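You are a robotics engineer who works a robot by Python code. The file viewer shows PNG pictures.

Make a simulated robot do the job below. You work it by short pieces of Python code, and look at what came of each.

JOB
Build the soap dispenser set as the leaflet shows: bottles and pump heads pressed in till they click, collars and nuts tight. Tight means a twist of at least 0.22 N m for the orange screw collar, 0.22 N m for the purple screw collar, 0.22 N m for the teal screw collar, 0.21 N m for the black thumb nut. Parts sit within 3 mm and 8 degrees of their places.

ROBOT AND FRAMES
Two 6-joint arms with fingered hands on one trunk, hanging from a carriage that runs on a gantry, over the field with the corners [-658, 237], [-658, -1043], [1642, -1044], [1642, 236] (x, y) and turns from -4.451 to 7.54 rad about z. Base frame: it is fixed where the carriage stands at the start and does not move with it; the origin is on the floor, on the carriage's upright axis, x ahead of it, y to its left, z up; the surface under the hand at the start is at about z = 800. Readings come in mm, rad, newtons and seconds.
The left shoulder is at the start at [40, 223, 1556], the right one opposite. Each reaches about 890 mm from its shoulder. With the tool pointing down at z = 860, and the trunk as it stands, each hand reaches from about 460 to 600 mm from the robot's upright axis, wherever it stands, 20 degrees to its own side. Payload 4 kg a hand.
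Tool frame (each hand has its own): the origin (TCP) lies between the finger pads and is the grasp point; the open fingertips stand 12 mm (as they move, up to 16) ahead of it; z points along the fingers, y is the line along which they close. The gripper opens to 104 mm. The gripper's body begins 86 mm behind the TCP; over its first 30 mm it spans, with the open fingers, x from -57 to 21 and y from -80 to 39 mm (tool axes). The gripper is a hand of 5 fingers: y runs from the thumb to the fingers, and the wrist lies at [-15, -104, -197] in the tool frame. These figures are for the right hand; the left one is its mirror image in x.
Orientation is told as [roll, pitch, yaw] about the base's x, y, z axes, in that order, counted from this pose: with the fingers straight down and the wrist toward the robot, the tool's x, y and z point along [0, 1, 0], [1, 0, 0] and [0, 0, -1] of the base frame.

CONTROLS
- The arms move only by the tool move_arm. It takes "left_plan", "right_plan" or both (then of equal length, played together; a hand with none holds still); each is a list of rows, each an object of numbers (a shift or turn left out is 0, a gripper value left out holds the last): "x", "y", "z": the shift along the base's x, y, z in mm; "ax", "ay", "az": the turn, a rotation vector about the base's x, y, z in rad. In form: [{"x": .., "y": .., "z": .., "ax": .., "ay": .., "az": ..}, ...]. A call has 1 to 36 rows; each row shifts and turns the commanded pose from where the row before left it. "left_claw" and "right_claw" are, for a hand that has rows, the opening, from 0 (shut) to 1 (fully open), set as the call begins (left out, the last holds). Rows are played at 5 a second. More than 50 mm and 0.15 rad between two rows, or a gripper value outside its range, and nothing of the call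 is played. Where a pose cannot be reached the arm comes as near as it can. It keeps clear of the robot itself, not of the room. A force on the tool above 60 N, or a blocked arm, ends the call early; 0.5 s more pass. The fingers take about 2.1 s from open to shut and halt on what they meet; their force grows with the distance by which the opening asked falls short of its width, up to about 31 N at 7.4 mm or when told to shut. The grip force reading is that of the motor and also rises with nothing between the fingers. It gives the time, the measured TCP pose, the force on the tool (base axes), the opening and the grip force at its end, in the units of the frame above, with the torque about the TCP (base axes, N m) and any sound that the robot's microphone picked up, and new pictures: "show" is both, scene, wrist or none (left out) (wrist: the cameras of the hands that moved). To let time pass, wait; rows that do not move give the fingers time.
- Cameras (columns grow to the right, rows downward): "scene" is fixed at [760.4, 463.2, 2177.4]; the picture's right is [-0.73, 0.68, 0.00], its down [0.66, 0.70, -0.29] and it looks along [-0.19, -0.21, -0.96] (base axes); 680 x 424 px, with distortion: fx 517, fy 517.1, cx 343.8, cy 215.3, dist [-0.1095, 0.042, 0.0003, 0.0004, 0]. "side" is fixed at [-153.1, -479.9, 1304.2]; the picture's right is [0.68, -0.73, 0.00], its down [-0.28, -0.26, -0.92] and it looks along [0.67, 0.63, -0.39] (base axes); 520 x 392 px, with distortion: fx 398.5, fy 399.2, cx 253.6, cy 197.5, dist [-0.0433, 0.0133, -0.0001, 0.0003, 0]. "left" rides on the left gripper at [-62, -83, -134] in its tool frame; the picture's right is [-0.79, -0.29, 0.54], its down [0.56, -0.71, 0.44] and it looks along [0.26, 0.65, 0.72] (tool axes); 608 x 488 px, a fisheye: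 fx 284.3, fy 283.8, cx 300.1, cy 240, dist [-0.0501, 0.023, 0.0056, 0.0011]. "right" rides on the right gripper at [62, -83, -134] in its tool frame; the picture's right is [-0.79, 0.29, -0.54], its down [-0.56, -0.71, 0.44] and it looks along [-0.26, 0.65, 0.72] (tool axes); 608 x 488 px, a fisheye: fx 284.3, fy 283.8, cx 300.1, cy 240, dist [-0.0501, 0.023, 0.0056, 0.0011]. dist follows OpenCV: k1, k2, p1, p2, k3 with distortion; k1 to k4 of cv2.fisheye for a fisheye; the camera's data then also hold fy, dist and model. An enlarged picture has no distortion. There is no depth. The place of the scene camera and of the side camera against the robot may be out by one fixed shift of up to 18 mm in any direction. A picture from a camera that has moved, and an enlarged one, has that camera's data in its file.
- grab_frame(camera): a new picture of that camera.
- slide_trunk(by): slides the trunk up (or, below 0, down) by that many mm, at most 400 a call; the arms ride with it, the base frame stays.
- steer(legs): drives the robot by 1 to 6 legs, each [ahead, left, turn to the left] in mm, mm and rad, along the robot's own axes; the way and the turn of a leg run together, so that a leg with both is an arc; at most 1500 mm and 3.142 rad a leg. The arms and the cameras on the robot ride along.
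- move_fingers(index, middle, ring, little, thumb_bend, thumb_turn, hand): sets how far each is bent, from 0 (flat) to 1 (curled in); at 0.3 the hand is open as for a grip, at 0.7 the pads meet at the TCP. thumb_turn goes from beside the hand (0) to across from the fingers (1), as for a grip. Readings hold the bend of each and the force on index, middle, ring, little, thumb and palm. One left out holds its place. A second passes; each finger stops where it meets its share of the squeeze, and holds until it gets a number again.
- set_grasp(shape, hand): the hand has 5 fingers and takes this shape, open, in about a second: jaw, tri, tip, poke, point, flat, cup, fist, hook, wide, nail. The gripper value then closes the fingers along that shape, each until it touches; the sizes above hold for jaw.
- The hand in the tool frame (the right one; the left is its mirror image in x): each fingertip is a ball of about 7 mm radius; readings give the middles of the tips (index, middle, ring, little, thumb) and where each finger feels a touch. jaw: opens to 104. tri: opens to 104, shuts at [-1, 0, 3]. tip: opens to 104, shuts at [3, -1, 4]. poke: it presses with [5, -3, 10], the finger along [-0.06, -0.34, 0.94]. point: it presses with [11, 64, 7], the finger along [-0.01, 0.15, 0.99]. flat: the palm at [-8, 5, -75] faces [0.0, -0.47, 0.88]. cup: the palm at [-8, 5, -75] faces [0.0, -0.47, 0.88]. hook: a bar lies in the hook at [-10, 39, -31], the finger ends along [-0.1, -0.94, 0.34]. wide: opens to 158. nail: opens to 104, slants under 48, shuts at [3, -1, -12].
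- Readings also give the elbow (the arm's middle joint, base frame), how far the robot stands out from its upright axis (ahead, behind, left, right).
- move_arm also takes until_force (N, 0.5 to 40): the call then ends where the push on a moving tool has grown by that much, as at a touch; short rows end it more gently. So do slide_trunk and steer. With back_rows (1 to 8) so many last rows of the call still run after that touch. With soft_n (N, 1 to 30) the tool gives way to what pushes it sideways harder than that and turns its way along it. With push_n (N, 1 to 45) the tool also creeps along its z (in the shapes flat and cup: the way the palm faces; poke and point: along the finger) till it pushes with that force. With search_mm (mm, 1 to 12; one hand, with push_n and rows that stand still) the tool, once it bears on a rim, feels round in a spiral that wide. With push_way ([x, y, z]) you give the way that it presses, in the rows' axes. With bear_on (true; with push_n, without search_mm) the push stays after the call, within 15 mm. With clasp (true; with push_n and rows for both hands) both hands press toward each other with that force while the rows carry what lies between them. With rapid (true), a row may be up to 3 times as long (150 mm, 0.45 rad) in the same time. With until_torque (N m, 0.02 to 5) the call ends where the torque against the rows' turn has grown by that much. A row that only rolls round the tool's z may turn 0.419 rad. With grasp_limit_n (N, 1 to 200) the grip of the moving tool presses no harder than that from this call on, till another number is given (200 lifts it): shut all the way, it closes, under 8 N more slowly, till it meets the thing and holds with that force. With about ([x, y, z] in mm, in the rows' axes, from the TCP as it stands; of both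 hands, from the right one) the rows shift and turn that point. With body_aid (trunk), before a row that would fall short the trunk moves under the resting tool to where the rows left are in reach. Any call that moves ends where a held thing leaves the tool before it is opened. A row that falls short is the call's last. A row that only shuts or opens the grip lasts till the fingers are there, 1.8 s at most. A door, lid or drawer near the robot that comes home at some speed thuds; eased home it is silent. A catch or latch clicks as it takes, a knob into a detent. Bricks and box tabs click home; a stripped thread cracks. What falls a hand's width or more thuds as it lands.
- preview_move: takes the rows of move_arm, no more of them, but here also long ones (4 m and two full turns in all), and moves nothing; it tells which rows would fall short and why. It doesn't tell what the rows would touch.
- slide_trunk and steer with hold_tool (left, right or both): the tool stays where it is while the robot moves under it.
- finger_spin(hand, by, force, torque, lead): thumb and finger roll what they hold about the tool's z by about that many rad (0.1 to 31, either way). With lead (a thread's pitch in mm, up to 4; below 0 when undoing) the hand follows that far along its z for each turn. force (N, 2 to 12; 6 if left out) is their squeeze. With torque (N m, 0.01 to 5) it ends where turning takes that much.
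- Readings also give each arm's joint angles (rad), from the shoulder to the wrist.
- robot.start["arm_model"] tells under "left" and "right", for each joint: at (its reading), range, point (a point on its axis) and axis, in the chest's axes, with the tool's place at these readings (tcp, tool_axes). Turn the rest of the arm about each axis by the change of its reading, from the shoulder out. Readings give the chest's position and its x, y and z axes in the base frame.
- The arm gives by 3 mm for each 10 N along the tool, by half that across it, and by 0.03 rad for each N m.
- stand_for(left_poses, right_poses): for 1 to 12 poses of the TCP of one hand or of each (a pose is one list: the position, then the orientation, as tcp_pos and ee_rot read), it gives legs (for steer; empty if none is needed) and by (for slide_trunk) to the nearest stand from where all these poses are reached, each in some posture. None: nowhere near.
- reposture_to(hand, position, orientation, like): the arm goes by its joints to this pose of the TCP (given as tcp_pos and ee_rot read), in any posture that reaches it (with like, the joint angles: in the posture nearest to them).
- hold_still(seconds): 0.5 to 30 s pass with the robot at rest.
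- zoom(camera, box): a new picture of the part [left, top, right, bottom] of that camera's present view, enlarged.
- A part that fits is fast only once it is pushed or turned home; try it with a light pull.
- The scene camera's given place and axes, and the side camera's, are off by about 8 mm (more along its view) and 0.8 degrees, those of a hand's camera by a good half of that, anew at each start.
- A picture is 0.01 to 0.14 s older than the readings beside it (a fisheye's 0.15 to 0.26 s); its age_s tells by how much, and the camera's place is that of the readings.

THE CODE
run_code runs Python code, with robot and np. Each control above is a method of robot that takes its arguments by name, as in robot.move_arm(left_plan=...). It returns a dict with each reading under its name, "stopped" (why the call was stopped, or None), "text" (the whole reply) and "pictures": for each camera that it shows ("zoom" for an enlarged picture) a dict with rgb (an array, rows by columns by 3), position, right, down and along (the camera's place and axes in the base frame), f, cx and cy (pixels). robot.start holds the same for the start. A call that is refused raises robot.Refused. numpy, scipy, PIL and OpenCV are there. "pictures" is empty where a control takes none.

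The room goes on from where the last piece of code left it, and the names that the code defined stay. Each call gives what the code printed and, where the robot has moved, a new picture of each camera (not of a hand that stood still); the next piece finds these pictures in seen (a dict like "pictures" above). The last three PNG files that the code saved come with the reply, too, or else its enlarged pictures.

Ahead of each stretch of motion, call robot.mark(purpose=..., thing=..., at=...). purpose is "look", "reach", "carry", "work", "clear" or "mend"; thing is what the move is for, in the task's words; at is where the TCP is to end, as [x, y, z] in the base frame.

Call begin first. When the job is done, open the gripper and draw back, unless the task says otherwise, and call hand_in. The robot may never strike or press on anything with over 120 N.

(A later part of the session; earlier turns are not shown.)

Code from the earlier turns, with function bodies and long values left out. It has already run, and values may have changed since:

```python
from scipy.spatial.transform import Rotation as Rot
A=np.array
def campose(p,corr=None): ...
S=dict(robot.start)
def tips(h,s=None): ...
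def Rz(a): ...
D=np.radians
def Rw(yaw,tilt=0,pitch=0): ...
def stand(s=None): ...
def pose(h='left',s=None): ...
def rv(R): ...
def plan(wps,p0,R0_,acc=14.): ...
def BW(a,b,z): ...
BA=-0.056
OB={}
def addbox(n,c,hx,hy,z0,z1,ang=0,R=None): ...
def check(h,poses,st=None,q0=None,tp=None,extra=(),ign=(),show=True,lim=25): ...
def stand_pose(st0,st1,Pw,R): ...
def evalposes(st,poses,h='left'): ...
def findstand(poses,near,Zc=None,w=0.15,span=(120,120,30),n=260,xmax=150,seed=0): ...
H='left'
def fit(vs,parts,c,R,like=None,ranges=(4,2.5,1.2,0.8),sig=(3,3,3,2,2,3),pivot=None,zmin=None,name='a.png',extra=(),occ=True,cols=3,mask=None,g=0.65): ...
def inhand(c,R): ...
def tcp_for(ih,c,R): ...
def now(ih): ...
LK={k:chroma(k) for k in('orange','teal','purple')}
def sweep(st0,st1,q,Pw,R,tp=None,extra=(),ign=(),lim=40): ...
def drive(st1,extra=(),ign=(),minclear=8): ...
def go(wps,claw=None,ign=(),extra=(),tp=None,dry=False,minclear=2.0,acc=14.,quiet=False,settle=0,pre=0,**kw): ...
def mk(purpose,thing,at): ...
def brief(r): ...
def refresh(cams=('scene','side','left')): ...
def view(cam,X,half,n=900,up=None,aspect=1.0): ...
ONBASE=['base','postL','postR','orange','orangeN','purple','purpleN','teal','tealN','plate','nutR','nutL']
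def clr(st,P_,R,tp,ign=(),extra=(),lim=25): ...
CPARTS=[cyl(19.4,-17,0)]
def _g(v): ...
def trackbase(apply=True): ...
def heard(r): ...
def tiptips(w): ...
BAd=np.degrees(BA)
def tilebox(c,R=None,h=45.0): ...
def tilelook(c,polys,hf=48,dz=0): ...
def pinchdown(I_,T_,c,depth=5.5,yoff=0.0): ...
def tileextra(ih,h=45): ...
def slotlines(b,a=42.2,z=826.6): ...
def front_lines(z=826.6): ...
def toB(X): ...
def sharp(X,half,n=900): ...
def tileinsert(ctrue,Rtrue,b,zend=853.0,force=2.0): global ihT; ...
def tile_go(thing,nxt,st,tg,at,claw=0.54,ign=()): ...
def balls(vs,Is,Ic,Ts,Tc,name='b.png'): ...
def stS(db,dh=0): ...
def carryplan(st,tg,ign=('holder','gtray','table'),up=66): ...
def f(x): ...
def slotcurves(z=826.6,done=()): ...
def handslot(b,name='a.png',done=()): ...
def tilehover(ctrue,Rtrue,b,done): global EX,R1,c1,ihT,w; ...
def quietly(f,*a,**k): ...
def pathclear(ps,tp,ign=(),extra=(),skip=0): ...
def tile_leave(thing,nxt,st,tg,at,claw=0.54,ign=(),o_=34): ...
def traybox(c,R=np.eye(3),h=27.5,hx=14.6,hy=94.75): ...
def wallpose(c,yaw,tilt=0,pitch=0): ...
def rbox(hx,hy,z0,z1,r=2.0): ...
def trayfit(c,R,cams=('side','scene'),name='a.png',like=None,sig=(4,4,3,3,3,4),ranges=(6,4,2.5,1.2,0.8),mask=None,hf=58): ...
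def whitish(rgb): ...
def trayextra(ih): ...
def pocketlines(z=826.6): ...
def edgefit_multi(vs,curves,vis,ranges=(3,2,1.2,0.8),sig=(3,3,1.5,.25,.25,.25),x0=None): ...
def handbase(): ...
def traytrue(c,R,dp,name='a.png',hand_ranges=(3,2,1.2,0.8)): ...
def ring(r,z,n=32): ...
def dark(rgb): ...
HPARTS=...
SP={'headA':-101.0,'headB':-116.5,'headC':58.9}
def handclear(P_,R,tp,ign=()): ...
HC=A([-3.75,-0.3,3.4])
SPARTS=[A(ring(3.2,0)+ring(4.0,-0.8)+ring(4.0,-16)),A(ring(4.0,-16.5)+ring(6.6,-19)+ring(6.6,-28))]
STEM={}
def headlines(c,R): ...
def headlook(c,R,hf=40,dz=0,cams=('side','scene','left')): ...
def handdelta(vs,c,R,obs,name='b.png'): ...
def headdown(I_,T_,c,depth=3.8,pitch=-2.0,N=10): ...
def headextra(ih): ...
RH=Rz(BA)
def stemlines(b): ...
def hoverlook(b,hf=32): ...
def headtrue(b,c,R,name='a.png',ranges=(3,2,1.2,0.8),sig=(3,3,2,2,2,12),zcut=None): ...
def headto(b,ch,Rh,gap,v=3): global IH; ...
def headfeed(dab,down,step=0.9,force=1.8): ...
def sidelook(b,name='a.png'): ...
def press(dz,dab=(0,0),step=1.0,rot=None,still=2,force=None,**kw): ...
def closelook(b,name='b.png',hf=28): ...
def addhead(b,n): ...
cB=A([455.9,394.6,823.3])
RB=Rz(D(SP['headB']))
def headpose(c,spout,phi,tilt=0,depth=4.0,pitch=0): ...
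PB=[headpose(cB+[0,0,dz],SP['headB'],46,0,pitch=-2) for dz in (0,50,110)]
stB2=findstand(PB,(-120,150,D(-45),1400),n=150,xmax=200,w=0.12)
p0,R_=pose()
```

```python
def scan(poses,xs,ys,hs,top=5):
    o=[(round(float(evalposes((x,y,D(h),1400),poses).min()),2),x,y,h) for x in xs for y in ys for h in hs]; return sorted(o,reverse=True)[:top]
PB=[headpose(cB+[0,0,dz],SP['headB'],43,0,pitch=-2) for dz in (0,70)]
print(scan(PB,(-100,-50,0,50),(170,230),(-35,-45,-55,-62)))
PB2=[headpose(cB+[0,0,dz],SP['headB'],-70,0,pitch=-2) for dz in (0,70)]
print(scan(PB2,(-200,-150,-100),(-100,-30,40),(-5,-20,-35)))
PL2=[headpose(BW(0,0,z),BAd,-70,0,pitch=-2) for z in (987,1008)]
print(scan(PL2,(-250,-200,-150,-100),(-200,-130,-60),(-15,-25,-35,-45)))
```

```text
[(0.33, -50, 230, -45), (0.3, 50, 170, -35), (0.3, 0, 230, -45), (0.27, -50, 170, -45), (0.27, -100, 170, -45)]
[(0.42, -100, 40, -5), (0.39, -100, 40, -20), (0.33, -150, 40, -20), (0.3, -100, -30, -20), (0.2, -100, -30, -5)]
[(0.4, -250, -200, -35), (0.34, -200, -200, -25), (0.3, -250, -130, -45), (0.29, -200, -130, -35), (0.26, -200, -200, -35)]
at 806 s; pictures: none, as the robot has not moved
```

```python
stB2=(-55,228,D(-46),1400); print(evalposes(stB2,PB))
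for hz in (80,110):
  pe,Re=stand_pose(stB2,stand(),*headpose(cB+[0,0,hz],SP['headB'],43,0,pitch=-2))
  for mid,fr in (((490,-70,1014),0.75),((470,-50,1005),0.7),((450,-40,990),0.7),((440,-30,960),0.6),((450,-60,1000),0.45)):
    wps=[(p0+[0,0,26],R_,8,8),(A(mid,float),Rot.from_rotvec(rv(Re@R_.T)*fr).as_matrix()@R_,42,60),(pe,Re,42)]
    ps=plan(wps,p0,R_); print(hz,mid,fr,pe); q,bad=check(H,ps,tp=tiptips(34),lim=30,ign=('table',))
```

```text
[0.35 0.35]
80 (490, -70, 1014) 0.75 [411.98 105.32 903.01]
left 23 rows; unreachable [] margins [0.79 1.2  0.52 1.14 0.4  1.  ] min|q6| 0.82 max dq 0.19 near: {'pumpT': (10.2, 'hand27', 0), 'hT': (-0.3, 'hand27', 0), 'hTs': (10.1, 'hand11', 0)}
80 (470, -50, 1005) 0.7 [411.98 105.32 903.01]
left 22 rows; unreachable [] margins [0.79 1.2  0.51 1.09 0.49 1.  ] min|q6| 0.73 max dq 0.21 near: {'pumpT': (10.2, 'hand27', 0), 'hT': (-0.3, 'hand27', 0), 'hTs': (10.1, 'hand11', 0)}
80 (450, -40, 990) 0.7 [411.98 105.32 903.01]
left 22 rows; unreachable [] margins [0.78 1.2  0.51 1.08 0.49 1.  ] min|q6| 0.68 max dq 0.21 near: {'pumpT': (10.2, 'hand27', 0), 'hT': (-0.3, 'hand27', 0), 'hTs': (10.1, 'hand11', 0)}
80 (440, -30, 960) 0.6 [411.98 105.32 903.01]
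left 22 rows; unreachable [] margins [0.71 1.2  0.5  1.06 0.49 1.  ] min|q6| 0.63 max dq 0.22 near: {'pumpT': (10.2, 'hand27', 0), 'hT': (-0.3, 'hand27', 0), 'hTs': (10.1, 'hand11', 0)}
80 (450, -60, 1000) 0.45 [411.98 105.32 903.01]
left 22 rows; unreachable [] margins [0.68 1.18 0.46 0.95 0.49 1.  ] min|q6| 0.61 max dq 0.24 near: {'pumpT': (10.2, 'hand27', 0), 'hT': (-0.3, 'hand27', 0), 'hTs': (10.1, 'hand11', 0)}
110 (490, -70, 1014) 0.75 [411.98 105.32 933.01]
left 23 rows; unreachable [] margins [0.7  1.2  0.52 1.01 0.41 1.01] min|q6| 0.82 max dq 0.19 near: {'pumpT': (10.2, 'hand27', 0), 'hT': (-0.3, 'hand27', 0), 'hTs': (10.1, 'hand11', 0)}
110 (470, -50, 1005) 0.7 [411.98 105.32 933.01]
left 22 rows; unreachable [] margins [0.7  1.2  0.51 1.   0.6  1.01] min|q6| 0.73 max dq 0.21 near: {'pumpT': (10.2, 'hand27', 0), 'hT': (-0.3, 'hand27', 0), 'hTs': (10.1, 'hand11', 0)}
110 (450, -40, 990) 0.7 [411.98 105.32 933.01]
left 22 rows; unreachable [] margins [0.7  1.2  0.51 1.   0.6  1.01] min|q6| 0.68 max dq 0.21 near: {'pumpT': (10.2, 'hand27', 0), 'hT': (-0.3, 'hand27', 0), 'hTs': (10.1, 'hand11', 0)}
110 (440, -30, 960) 0.6 [411.98 105.32 933.01]
left 22 rows; unreachable [] margins [0.7  1.2  0.5  0.98 0.6  1.01] min|q6| 0.63 max dq 0.22 near: {'pumpT': (10.2, 'hand27', 0), 'hT': (-0.3, 'hand27', 0), 'hTs': (10.1, 'hand11', 0)}
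110 (450, -60, 1000) 0.45 [411.98 105.32 933.01]
left 22 rows; unreachable [] margins [0.65 1.12 0.46 0.85 0.6  1.01] min|q6| 0.61 max dq 0.25 near: {'pumpT': (10.2, 'hand27', 0), 'hT': (-0.3, 'hand27', 0), 'hTs': (10.1, 'hand11', 0)}
at 806 s; pictures: none, as the robot has not moved
```

```python
def head_release_go(st,tg,mid,fr,at,ign):
    p0,R_=pose(); pe,Re=stand_pose(st,stand(),*tg)
    wps=[(p0+[0,0,28],R_,8,8),(A(mid,float),Rot.from_rotvec(rv(Re@R_.T)*fr).as_matrix()@R_,42,60),(pe,Re,42)]
    ps=plan(wps,p0,R_); wst,bad,q=pathclear(ps,tiptips(34),skip=4); mc=sweep(stand(),st,q,pe,Re,tp=tiptips(34)); print(wst); assert wst[0]>8 and mc>20 and not bad
    r=go(wps,claw=0.32,tp=tiptips(34),pre=3,ign=ign); print(heard(r)); assert not r['stopped']
    mk('reach','pump head',at); r=drive(st); print(heard(r)); return r
mk('clear','pump head',pose()[0]+[0,0,28])
r=press(1.5,dab=(-0.35,0.2),still=2,step=0.75,left_claw=0.0,grasp_limit_n=5)
assert not heard(r)
r=head_release_go(stB2,headpose(cB+[0,0,70],SP['headB'],43,0,pitch=-2),(465,-48,1008),0.7,PB[0][0],('hT','hTs','pumpT'))
refresh(); trackbase()
def seatedfit(b,name='b.png'):
    c=STEM[b]+[0,0,8.7]; vs=[view(cam,c+Rz(BA)@A([10,0,-9]),34,600) for cam in ('side','scene')]
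    c,R=quietly(fit,vs,HPARTS,c,RH,like=None,sig=(1,1,1,.5,.5,5),occ=False,name=name,ranges=(1.5,1.0,0.7),cols=2)
    print(b,'head top',toB(c),'rpy',np.degrees(Rot.from_matrix(Rz(-BA)@R).as_euler('xyz')))
seatedfit(68)
wps=[(*headpose(cB+[0,0,15],SP['headB'],43,0,pitch=-2),14)]
r=go(wps,tp=tiptips(34),acc=7,settle=3,ign=('headB',),minclear=8); print(heard(r),S['left_fingertips'])
vs=headlook(cB,RB,dz=3); print(tips('left')[[0,4]])
```

```text
t 807.5 F(a,b,z) [ 0.48  0.37 -0.22] M [0.02, -0.02, 0.02] tcp [534.5, -84.4, 988.6] fingers [5.4, 0.0, 0.0, 0.0, 5.6, 0.1] [[-5.9, 15.8, 3.9], [0.1, -18.9, 2.2]] None []
sweep [-121.93  184.13    0.14] near: {}
(15.9, 'hT', 'hand11', 7)
left 22 rows; unreachable [] margins [0.8  1.2  0.51 1.09 0.46 0.98] min|q6| 0.70 max dq 0.21 near: {}
t 813.9 stop: None | tcp [410.7, 105.2, 892.4] rot [   0.1   -2.1 -167.8] F [-0.7, 0.9, 0.0] M [0.03, -0.03, -0.01] w 32.7 gf 0.1 [0.0, 0.0, 0.0, 0.0, 0.0, 0.0]
   >> left joints allow a turn about the tool's z of: [0.524, -1.047]
   off target [-1.38 -0.12 -0.61] [-0.07  0.05 -0.17]
[]
sweep [-121.98  184.06    0.14] near: {}
t 816.0 stop: None | tcp [458.5, 388.3, 892.0] rot [  -0.1   -2.2 -159.6] F [0.9, 0.4, 0.1] M [0.01, 0.01, -0.06] w 32.7 gf 0.1 [0.0, 0.0, 0.0, 0.1, 0.0, 0.0]
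   stand [ -53.3  226.5  -46.  1400.4]
[]
   base corners off [('side', 'bc1'), ('scene', 'bc2'), ('side', 'bc3'), ('scene', 'bc3'), ('side', 'bc4')] [[0.2, -0.1], [0.1, -0.2], [0.1, 0.1], [0.1, 0.2], [0.1, 0.2]]
68 head top [  0.82  67.81 987.17] rpy [0.19 0.57 1.72]
left 5 rows; unreachable [] margins [0.85 1.24 0.9  1.25 0.37 0.87] min|q6| 1.58 max dq 0.05 near: {'table': (24.7, 'hand27', 4), 'gtray': (20.7, 'hand27', 4)}
t 817.6 stop: None | tcp [457.7, 392.0, 839.8] rot [  -0.1   -2.2 -159.6] F [0.1, 0.3, -0.6] M [0.01, 0.0, -0.04] w 32.7 gf 0.2 [0.1, 0.0, 0.0, 0.0, 0.0, 0.0]
   >> left joints allow a turn about the tool's z of: [0.698, -1.396]
   off target [0.66 0.98 2.09] [-0.01  0.19 -0.13]
[] [[-8.4, 23.0, 3.9], [10.0, -4.6, -47.0], [25.6, -7.4, -54.4], [42.0, -9.8, -61.9], [-0.4, -25.5, 2.7]]
[[433.09 391.83 836.79]
 [481.35 401.21 836.13]]
at 818 s; pictures: scene, right, left, side, b.png, a.png
```

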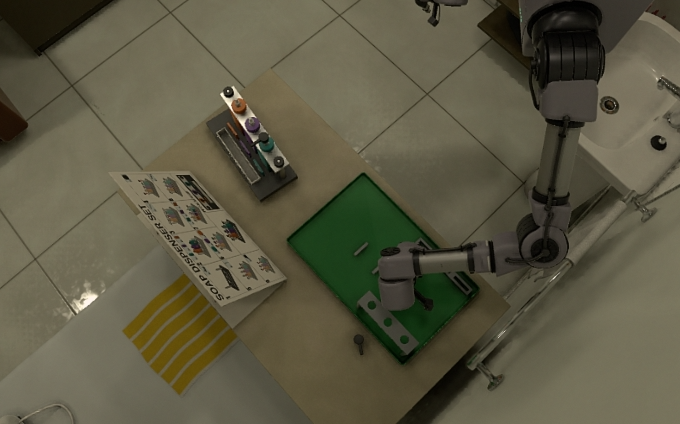

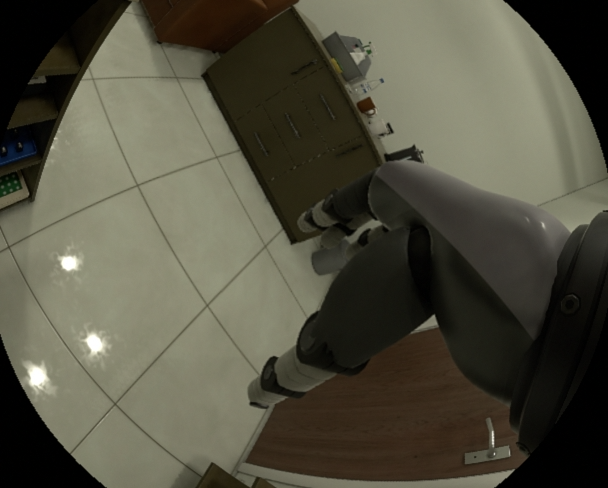

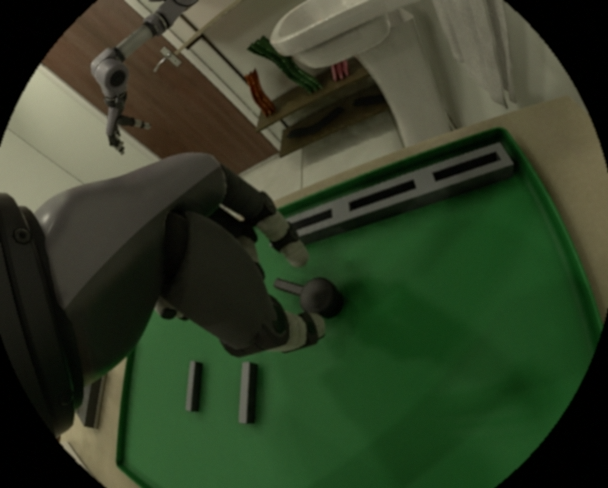

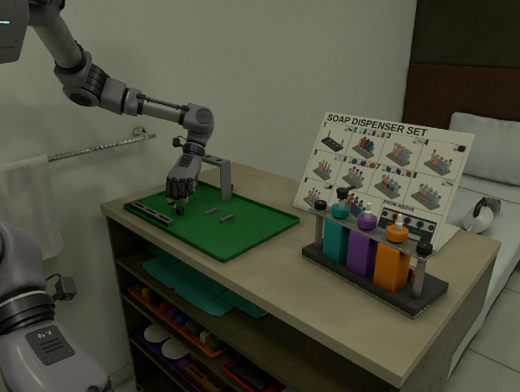

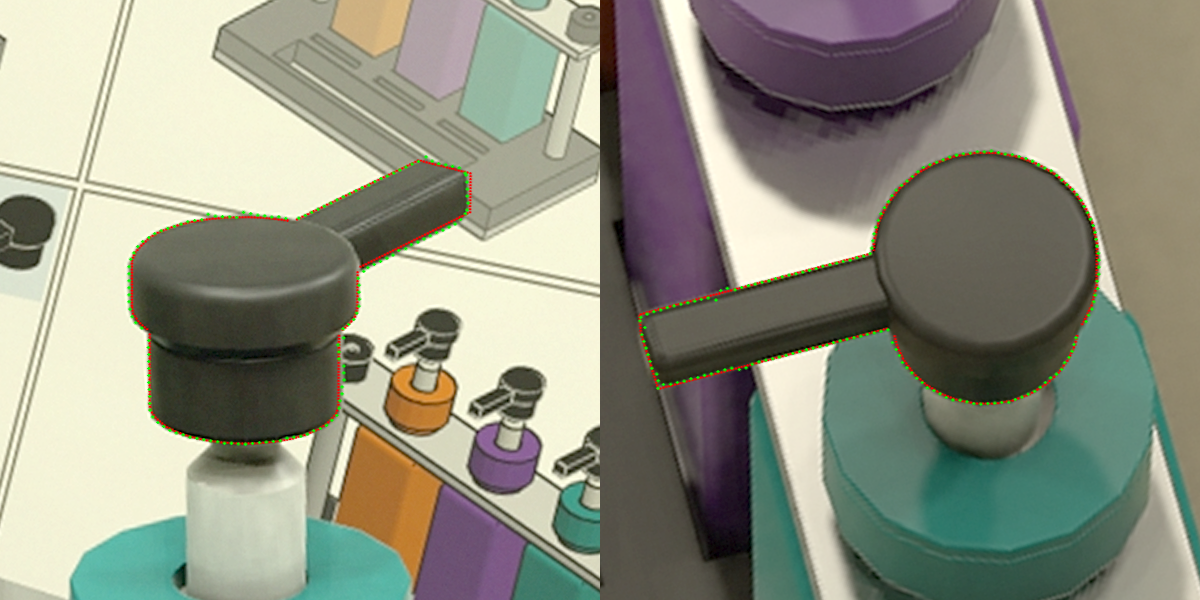

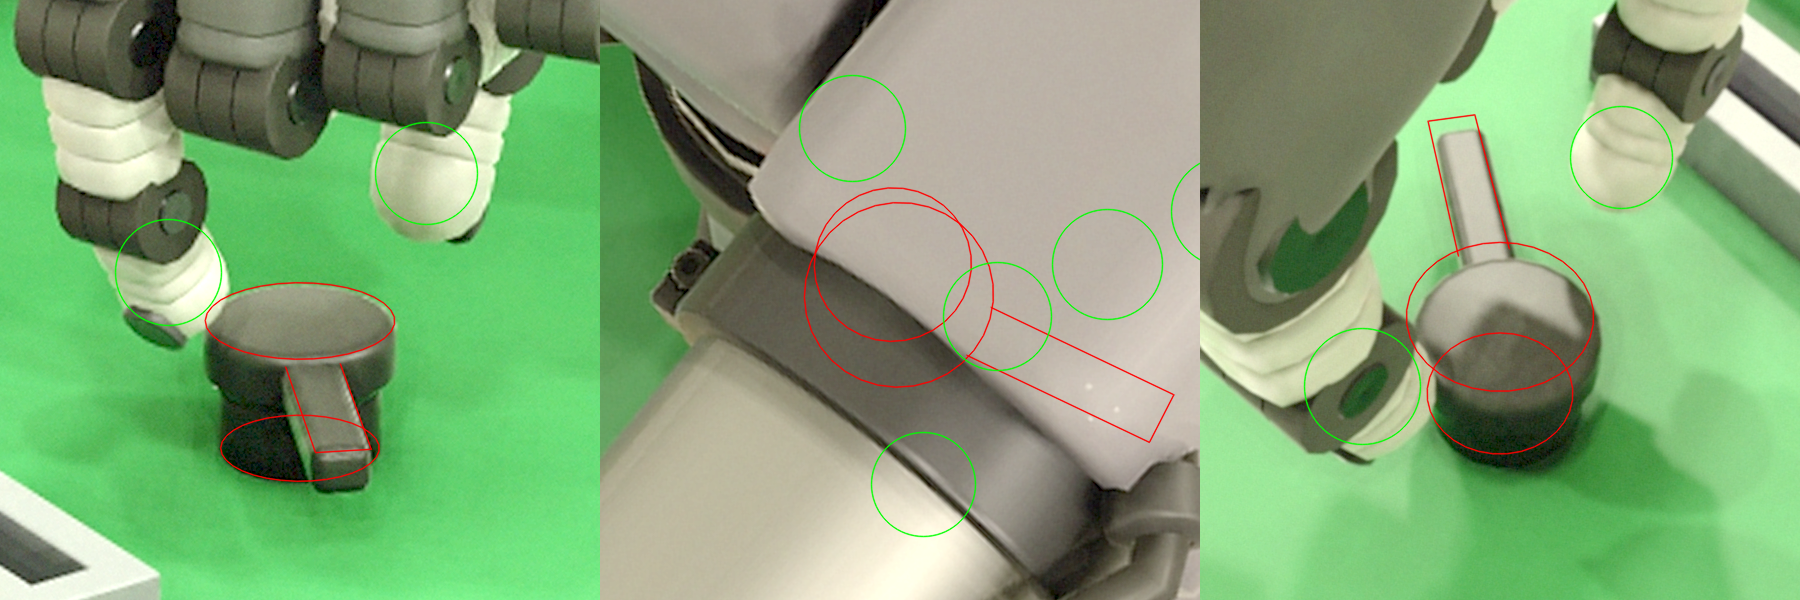

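```python
I_,T_,dl=handdelta(vs,cB,RB,[('side',0,(176,283)),('side',4,(430,183)),('left',0,(425,159))],name=None)
r=headdown(I_,T_,cB,depth=3.6,pitch=0.0,N=11)
vs=headlook(cB,RB,dz=-3,hf=34,cams=('side','left'))
```

```text
delta [-0.75 -2.77  0.02] index [432.22 389.2  836.58] thumb [480.2  398.64 835.97] mid - head [ 0.31 -0.68 12.98]
left 4 rows; unreachable [] margins [0.94 1.2  1.06 1.42 0.35 0.83] min|q6| 1.64 max dq 0.02 near: {'table': (10.4, 'hand27', 3), 'gtray': (6.4, 'hand27', 3), 'headB': (3.0, 'hand11', 3), 'holder': (20.5, 'hand12', 3)}
t 818.8 stop: None | tcp [456.0, 392.9, 822.6] rot [  -0.1   -2.2 -159.6] F [-0.1, 0.4, -0.5] M [-0.03, 0.01, 0.03] w 32.7 gf 0.1 [0.0, 0.0, 0.0, 0.0, 0.1, 0.0]
   >> left joints allow a turn about the tool's z of: [0.698, -1.396]
   off target [-1.39  0.22 -0.62] [0. 0. 0.]
t 818.8 yaw -159.6 z 822.6 toolF [-0.41 -0.06  0.5 ] Mz 0.03 w 32.7 [0.0, 0.0, 0.0, 0.0, 0.1, 0.0] |  []
t 820.5 yaw -159.6 z 822.7 toolF [ 0.11 -0.58 -0.42] Mz 0.03 w 21.8 [9.2, 0.0, 0.0, 0.1, 9.3, 0.0] |  []
[[-7.2, 15.4, 3.4], [9.4, -3.5, -55.2], [26.2, -7.7, -62.9], [42.1, -10.2, -68.3], [0.3, -17.9, 2.6]]
at 821 s; pictures: scene, left, side, a.png
```

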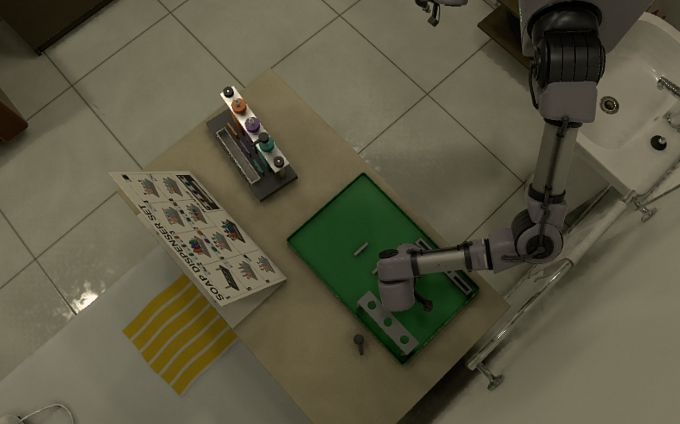

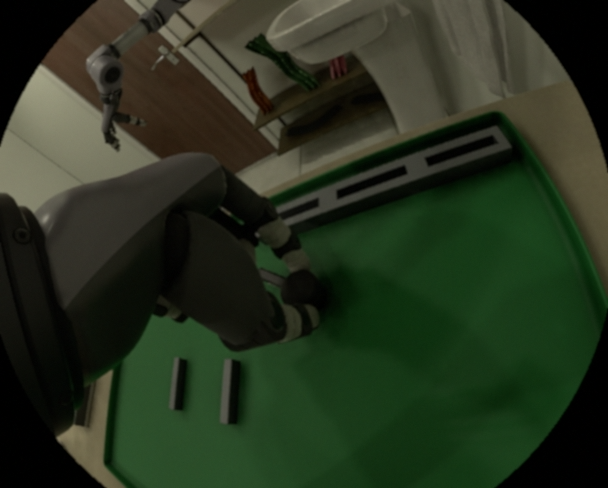

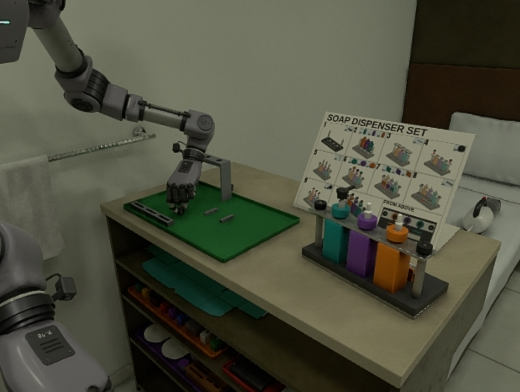

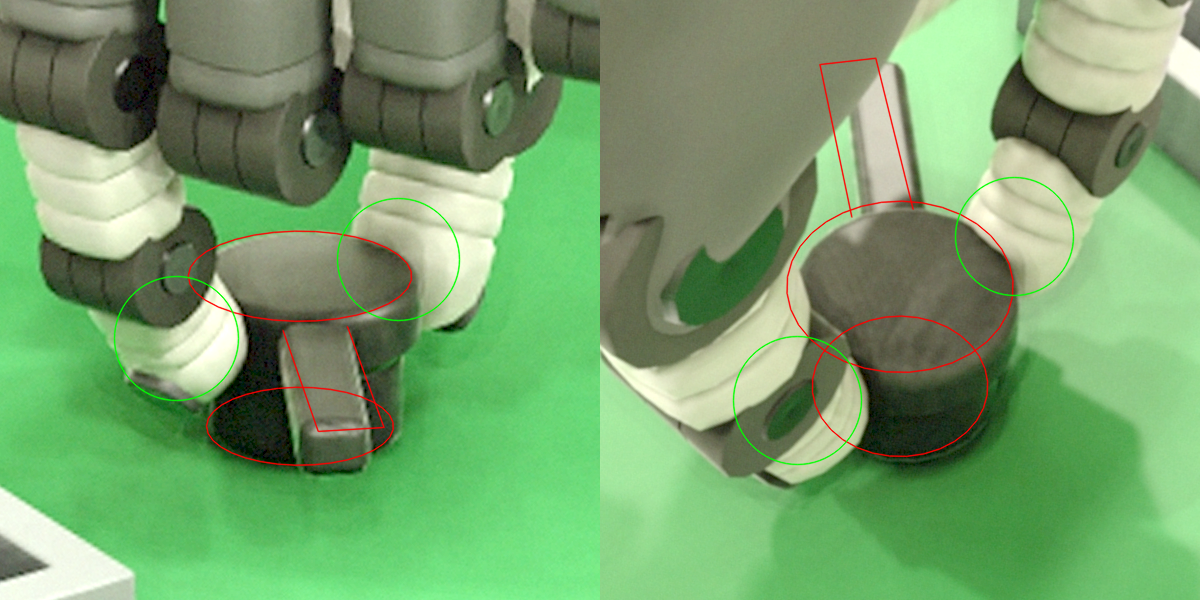

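```python
c,R=quietly(fit,[vs['side']],HPARTS,cB+[0.9,-0.8,0],Rz(D(SP['headB']-4)),sig=(1.5,1.5,.3,1,1,4),name=None,ranges=(2.5,1.5,0.8)); print(c,np.degrees(Rot.from_matrix(R).as_euler('xyz')))
tp=A(S['left_fingertips']); IH=(A([-3.3,-1.0,-0.6]),inhand(c,R)[1]); OB.pop('headB',None); EX=headextra(IH); p0,R_=pose()
stH=(-120,15,D(-54),1400)
tg=tcp_for(IH,STEM[0]+[0,0,48],RH); pe,Re=stand_pose(stH,stand(),*tg); print(pe)
for mid,fr in (((500,300,930),0.2),((520,260,960),0.3),((540,220,980),0.35),((520,200,960),0.2)):
    wps=[(p0+[0,0,40],R_,14,16),(A(mid,float),Rot.from_rotvec(rv(Re@R_.T)*fr).as_matrix()@R_,42,70),(pe,Re,42)]
    ps=plan(wps,p0,R_); print(mid,fr); q,bad=check(H,ps,tp=tp,extra=EX,lim=40,ign=('table','gtray'))
wps=[(p0+[0,0,45],R_,14,20),(pe,Re,42)]; ps=plan(wps,p0,R_); q,bad=check(H,ps,tp=tp,extra=EX,lim=40,ign=('table','gtray'))
sweep(stand(),stH,q,pe,Re,tp=tp,extra=EX)
```

```text
[456.6  394.2  823.35] [  -0.49    0.93 -120.76]
[ 607.34  150.97 1026.77]
(500, 300, 930) 0.2
left 22 rows; unreachable [] margins [0.89 0.93 0.55 1.16 0.36 0.86] min|q6| 0.89 max dq 0.19 near: {'holder': (30.6, 'hand11', 0)}
(520, 260, 960) 0.3
left 22 rows; unreachable [] margins [0.89 0.93 0.55 1.17 0.36 0.86] min|q6| 0.95 max dq 0.18 near: {'holder': (30.6, 'hand11', 0)}
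(540, 220, 980) 0.35
left 22 rows; unreachable [] margins [0.89 0.93 0.57 1.21 0.36 0.86] min|q6| 1.06 max dq 0.16 near: {'holder': (30.6, 'hand11', 0)}
(520, 200, 960) 0.2
left 24 rows; unreachable [] margins [0.89 0.93 0.58 1.31 0.34 0.86] min|q6| 1.12 max dq 0.15 near: {'holder': (30.6, 'hand11', 0)}
left 23 rows; unreachable [] margins [0.78 0.93 0.55 1.07 0.36 0.86] min|q6| 0.76 max dq 0.22 near: {'holder': (30.5, 'hand12', 0)}
sweep [ 119.54 -187.61   -0.14] near: {'hT': (17.3, 'l:held', 0.79), 'pumpT': (26.6, 'l:held', 0.79), 'hTs': (18.3, 'l:held', 0.79), 'pumpP': (26.3, 'l:held', 1.0)}
at 821 s; pictures: none, as the robot has not moved
```

```python
mk('carry','pump head',tcp_for(IH,STEM[0]+[0,0,8.3],RH)[0])
Rm=Rot.from_rotvec(rv(Re@R_.T)*0.3).as_matrix()@R_
wps=[(p0+[0,0,40],R_,14,16),(A([520,268,950.]),Rm,42,70),(pe,Re,42)]
r=go(wps,tp=tp,extra=EX,ign=('table','gtray'),acc=10,minclear=15); brief(r); assert not r['stopped']
r=drive(stH,extra=EX,minclear=14); print(heard(r),S['left_fingertips'])
refresh(); c,R=now(IH); print(c-STEM[0])
ch,Rh=headtrue(0,c,R,ranges=(4,3,2,1.2,0.8),sig=(3,3,2,2,2,8))
```

```text
left 23 rows; unreachable [] margins [0.88 0.93 0.56 1.18 0.36 0.86] min|q6| 0.93 max dq 0.18 near: {}
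t 825.6 stop: None | tcp [606.3, 149.6, 1025.7] rot [  1.1  -2.3 -38.2] F [-1.1, -1.1, -0.6] M [0.02, -0.01, -0.01] w 18.9 gf 10.5 [9.5, 0.0, 0.0, 0.0, 9.4, 0.0]
   >> left joints allow a turn about the tool's z of: [1.745, -1.745]
   off target [-1.04 -1.37 -1.07] [0.34 0.05 0.17]
t 825.6 yaw -38.2 z 1025.7 toolF [-1.56 -0.21  0.56] Mz -0.01 w 18.9 [9.5, 0.0, 0.0, 0.0, 9.4, 0.0] |  []
sweep [ 119.45 -187.4    -0.14] near: {'hT': (16.2, 'l:held', 0.79), 'hTs': (17.2, 'l:held', 0.79), 'pumpT': (25.4, 'l:held', 0.79), 'pumpP': (25.2, 'l:held', 1.0)}
t 827.5 stop: None | tcp [519.7, -154.3, 1025.6] rot [  0.7  -2.3 -46.4] F [0.9, 0.3, -0.5] M [0.02, 0.04, -0.01] w 22.0 gf 11.5 [9.9, 0.0, 0.0, 0.1, 9.9, 0.0]
   stand [-121.5   13.9  -54.1 1400.8]
[] [[-7.0, 14.6, 4.4], [9.6, -1.9, -58.7], [26.5, -4.1, -66.1], [43.6, -7.6, -70.7], [1.0, -18.8, 1.9]]
[-3.78 -1.91 47.25]
   hand camera shift [-0.09 -0.42  0.  ] | top - stem [-2.66 -2.87 48.3 ] bottom - stem [-2.86 -2.58 29.61] rpy [0.89 0.56 2.71]
at 828 s; pictures: scene, right, left, side, a.png
```

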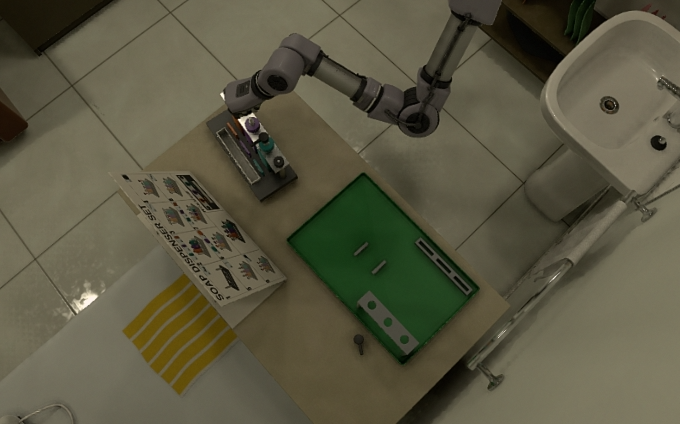

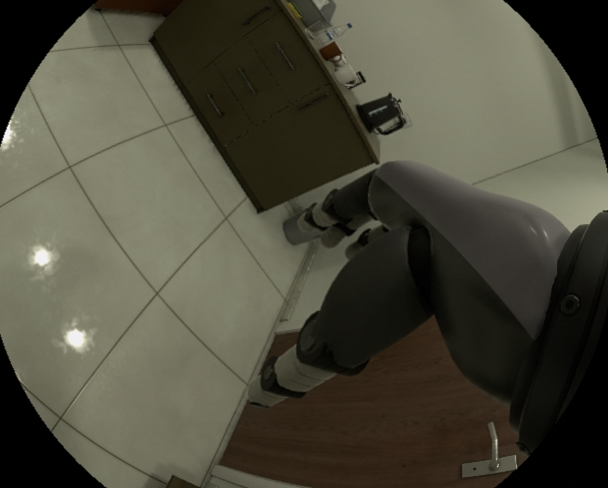

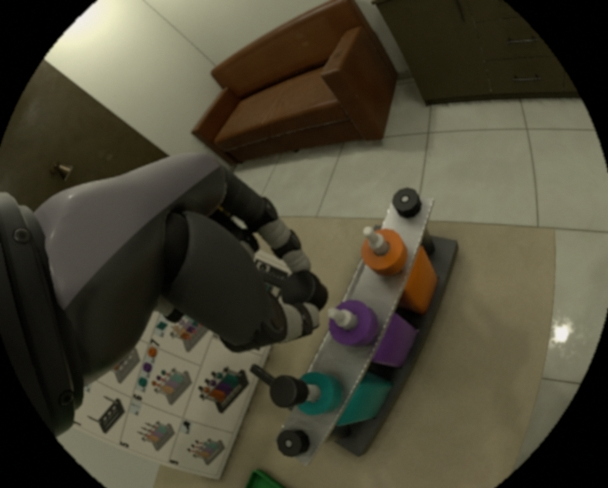

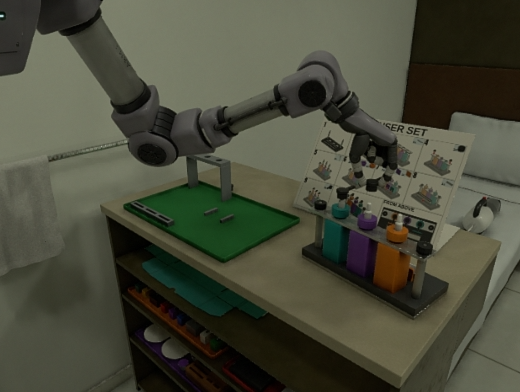

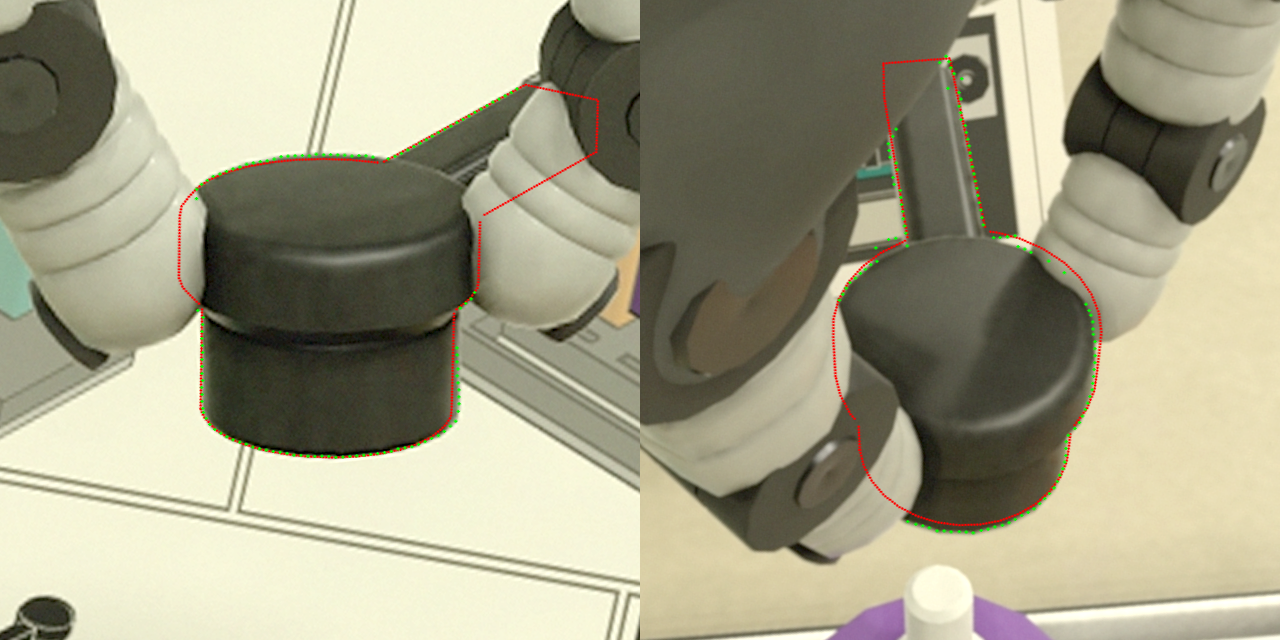

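```python
HPARTS[1]=A(ring(10.8,-7)+ring(10.8,-18.2)+ring(10.35,-18.7))
ch,Rh=headto(0,ch,Rh,2.0,v=8); print(S['left_fingertips'])
```

```text
left 5 rows; unreachable [] margins [1.21 0.93 0.6  2.47 0.71 2.71] min|q6| 1.20 max dq 0.03 near: {'pumpP': (9.4, 'hand11', 4)}
t 829.2 stop: None | tcp [522.0, -151.6, 997.8] rot [  0.6  -3.3 -48.9] F [-0.1, 0.3, -0.7] M [0.02, 0.02, -0.03] w 21.2 gf 11.0 [10.0, 0.0, 0.1, 0.0, 10.1, 0.1]
   >> left joints allow a turn about the tool's z of: [1.92, -1.92]
   off target [-0.82  0.34 -0.18] [ 0.06 -0.1   0.18]
t 829.2 yaw -48.9 z 997.8 toolF [ 0.11 -0.33  0.68] Mz -0.03 w 21.2 [10.0, 0.0, 0.1, 0.0, 10.1, 0.1] |  []
   hand camera shift [-0.51 -1.72  0.  ] | top - stem [-0.89 -1.39 20.12] bottom - stem [-0.35 -1.75  1.43] rpy [-1.07 -1.67 -1.23]
[[-7.0, 14.6, 4.4], [9.6, -1.9, -58.7], [26.5, -4.1, -66.1], [43.6, -7.6, -70.7], [-0.3, -18.4, 2.9]]
at 829 s; pictures: scene, left, side, a.png
```

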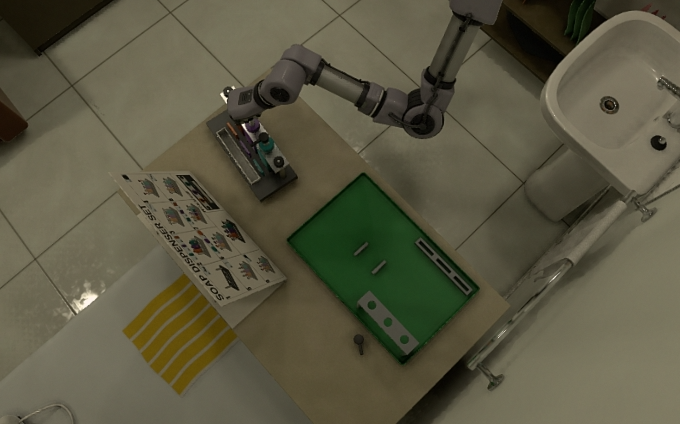

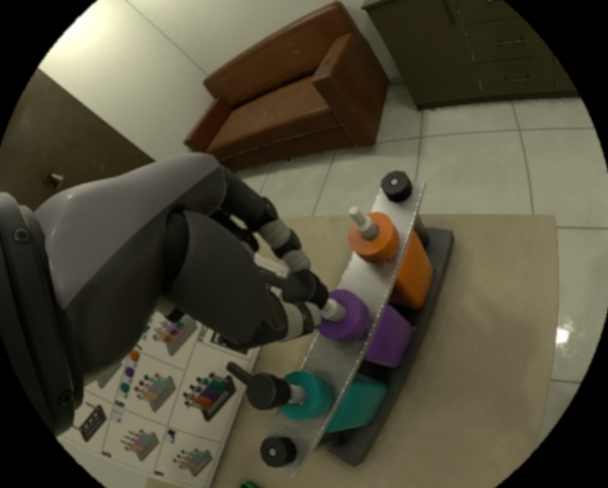

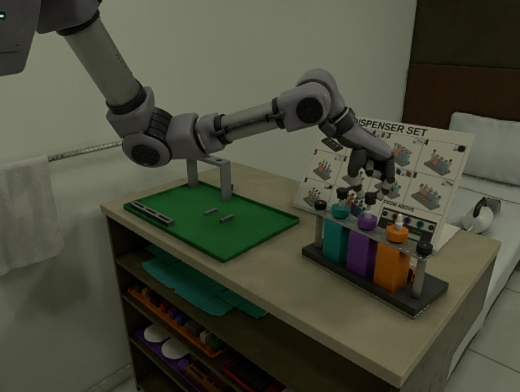

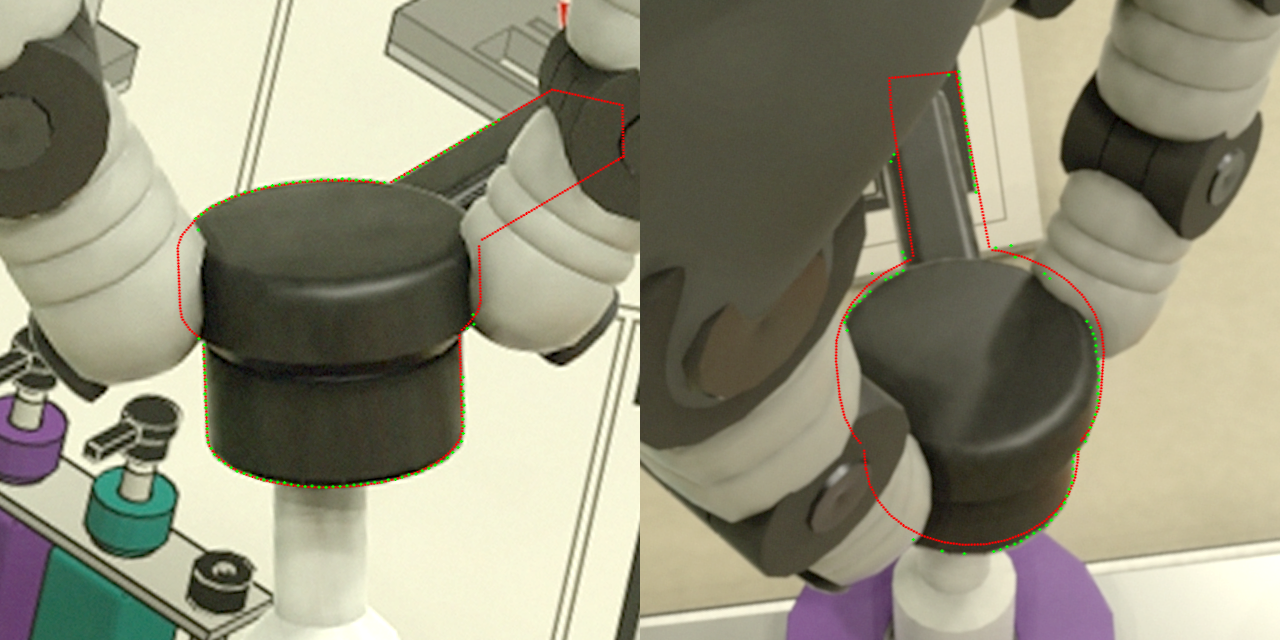

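```python
CN={-68:'orange',0:'purple',68:'teal'}
def headtrue(b,c,R,name='a.png',ranges=(3,2,1.2,0.8),sig=(3,3,2,2,2,12),zcut=None):
    s=STEM[b]; vl=view('left',s-[0,0,30],30,600); C=campose(vl)[0]
    d=(s-C)/np.linalg.norm(s-C); rt=np.cross(d,[0,0,1.]); rt/=np.linalg.norm(rt); upv=np.cross(rt,d)
    cs,_=quietly(fit,[vl],SPARTS[1:],s,np.eye(3),like=None,sig=(2,2,.02,.02,.02,.02),name=None,ranges=(2.5,1.2,0.8),occ=False,mask=lambda v,Xm,Xw:(Xm[:,2]<-18.9)&(Xm[:,2]>-27.9))
    cc=BW(0,b,948.1); cf,_=quietly(fit,[vl],CPARTS,cc,np.eye(3),like=LK[CN[b]],sig=(3,3,.02,.02,.02,.02),name=None,ranges=(3,1.5,0.8),mask=lambda v,Xm,Xw:((Xm@d[:3]*[1])[...]<4)|(np.abs(Xm@rt)>16))
    sh=rt*np.dot(s-cs,rt)+upv*np.dot(cc-cf,upv)
    v1=view('side',c-[0,0,9],27,640); v2=view('left',c+R@A([8,0,-7]),32,640); v2['dpose']=np.r_[sh,0,0,0]
    c,R=quietly(fit,[v1,v2],HPARTS,c,R,like=None,sig=sig,ranges=ranges,name=name,cols=2,pivot=(0,0,-9),zmin=zcut,mask=lambda v,Xm,Xw:(Xm[:,0]<14)|(v['cam']=='side')|(Xm[:,0]<26))
    e=np.degrees(Rot.from_matrix(Rz(-BA)@R).as_euler('xyz'))
    print('   hand camera shift right %.2f (collar %.2f) up %.2f'%(np.dot(s-cs,rt),np.dot(cc-cf,rt),np.dot(cc-cf,upv)),'| top - stem',Rz(-BA)@(c-s),'bottom - stem',Rz(-BA)@(c+R@A([0,0,-18.7])-s),'rpy',e); return c,R
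ch,Rh=headtrue(0,ch+[0.3,0.3,0],Rz(D(1.5))@Rh,ranges=(1.5,1.0,0.7),sig=(2,2,2,1.5,1.5,4))
```

```text
hand camera shift right 1.76 (collar 1.99) up 0.63 | top - stem [-0.34 -1.21 19.82] bottom - stem [-0.18 -1.5   1.13] rpy [-0.88 -0.48  0.86]
at 829 s; pictures: a.png
```

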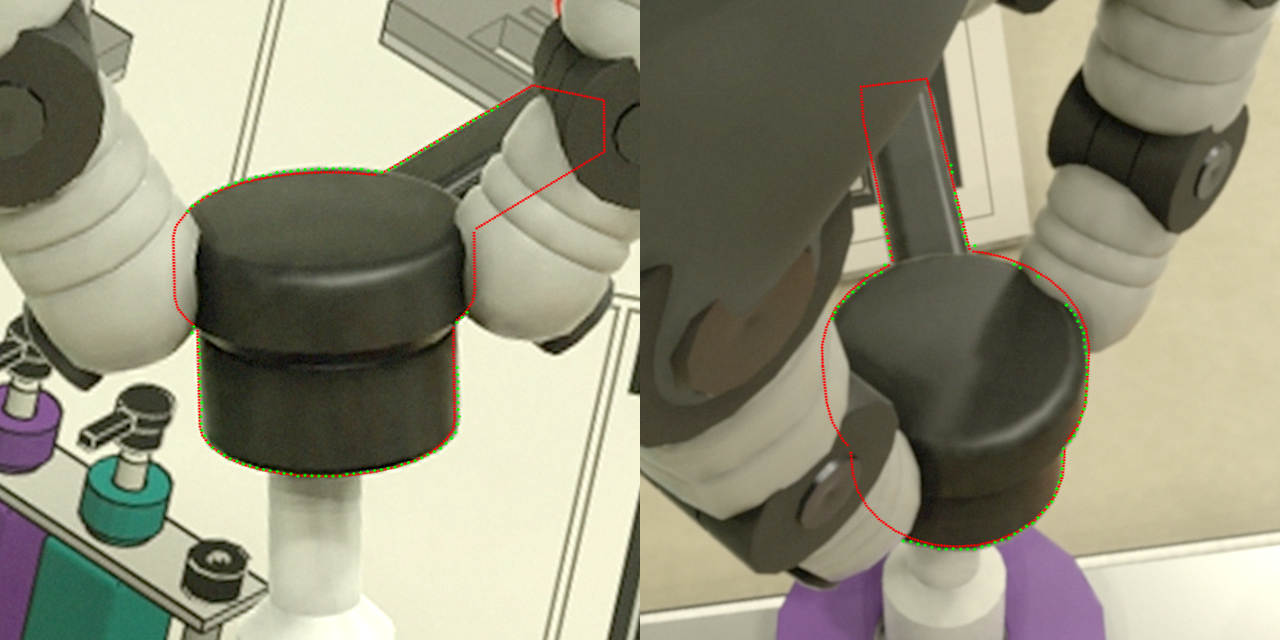

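```python
def headentry(b,ch,Rh,depth=1.0):
    global IH
    IH=inhand(ch,Rh); gap=(ch+Rh@A([0,0,-18.7])-STEM[b])[2]
    r=go([(*tcp_for(IH,STEM[b]+[0,0,18.7+min(gap,1.2)],RH),2.5,0.3),(*tcp_for(IH,STEM[b]+[0,0,18.7-depth],RH),0.8)],acc=2,settle=2,minclear=-20); brief(r)
    refresh(); return headtrue(b,STEM[b]+[0,0,18.7-depth],RH,ranges=(1.5,1.0,0.7),sig=(2,2,2,1.5,1.5,4))
ch,Rh=headentry(0,ch,Rh,0.8); print(S['left_fingertips'])
```

```text
left 6 rows; unreachable [] margins [1.21 0.94 0.64 2.46 0.78 2.76] min|q6| 1.21 max dq 0.01 near: {'pumpP': (6.6, 'hand11', 5)}
t 830.9 stop: None | tcp [522.8, -152.7, 997.2] rot [  0.9  -2.2 -49.7] F [0.1, 0.1, 0.2] M [0.0, -0.02, -0.02] w 21.2 gf 11.8 [10.0, 0.1, 0.1, 0.0, 10.0, 0.0]
   >> left joints allow a turn about the tool's z of: [1.745, -2.094]
   off target [ 0.26 -2.24  1.28] [0.09 0.13 0.07]
t 830.9 yaw -49.7 z 997.2 toolF [ 0.14 -0.   -0.2 ] Mz -0.02 w 21.2 [10.0, 0.1, 0.1, 0.0, 10.0, 0.0] |  []
   hand camera shift right 0.02 (collar 0.15) up -0.16 | top - stem [ 0.02 -0.25 18.62] bottom - stem [ 0.07 -0.21 -0.08] rpy [ 0.11 -0.15 -0.16]
[[-7.0, 14.6, 4.4], [9.6, -1.9, -58.7], [26.5, -4.1, -66.1], [43.6, -7.6, -70.7], [-0.3, -18.4, 2.9]]
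at 831 s; pictures: scene, side, a.png
```

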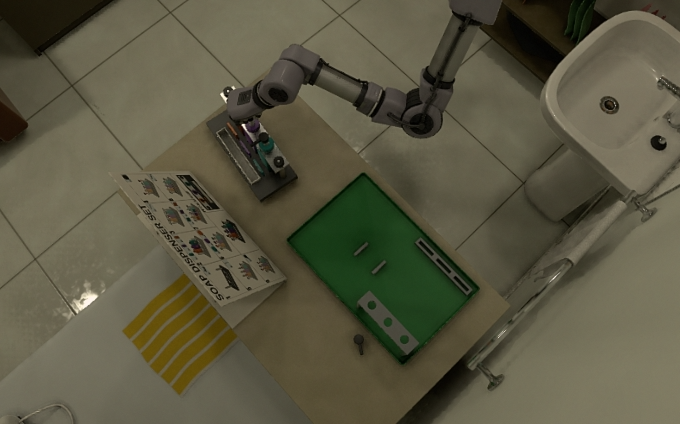

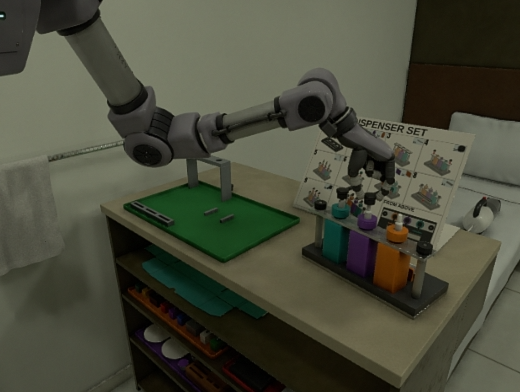

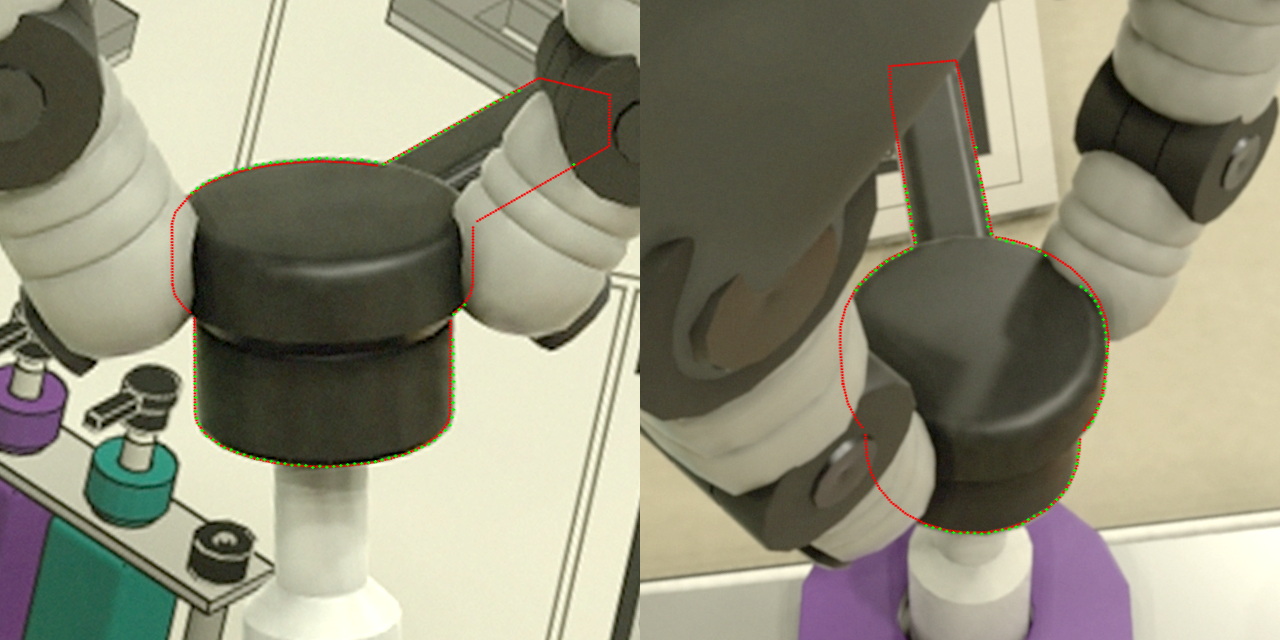

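```python
mk('work','pump head',pose()[0]-[0,0,10])
r=press(5,dab=(-0.35,0.5),step=0.5,still=2,left_claw=0.0,grasp_limit_n=14)
```

```text
t 833.4 F(a,b,z) [ 0.1  -1.11  2.87] M [0.0, 0.02, 0.01] tcp [523.3, -151.0, 992.8] fingers [13.5, 0.0, 0.0, 0.0, 12.7, 0.0] [[-7.0, 14.6, 4.4], [-0.3, -18.4, 2.9]] None []
at 833 s; pictures: scene, left, side
```

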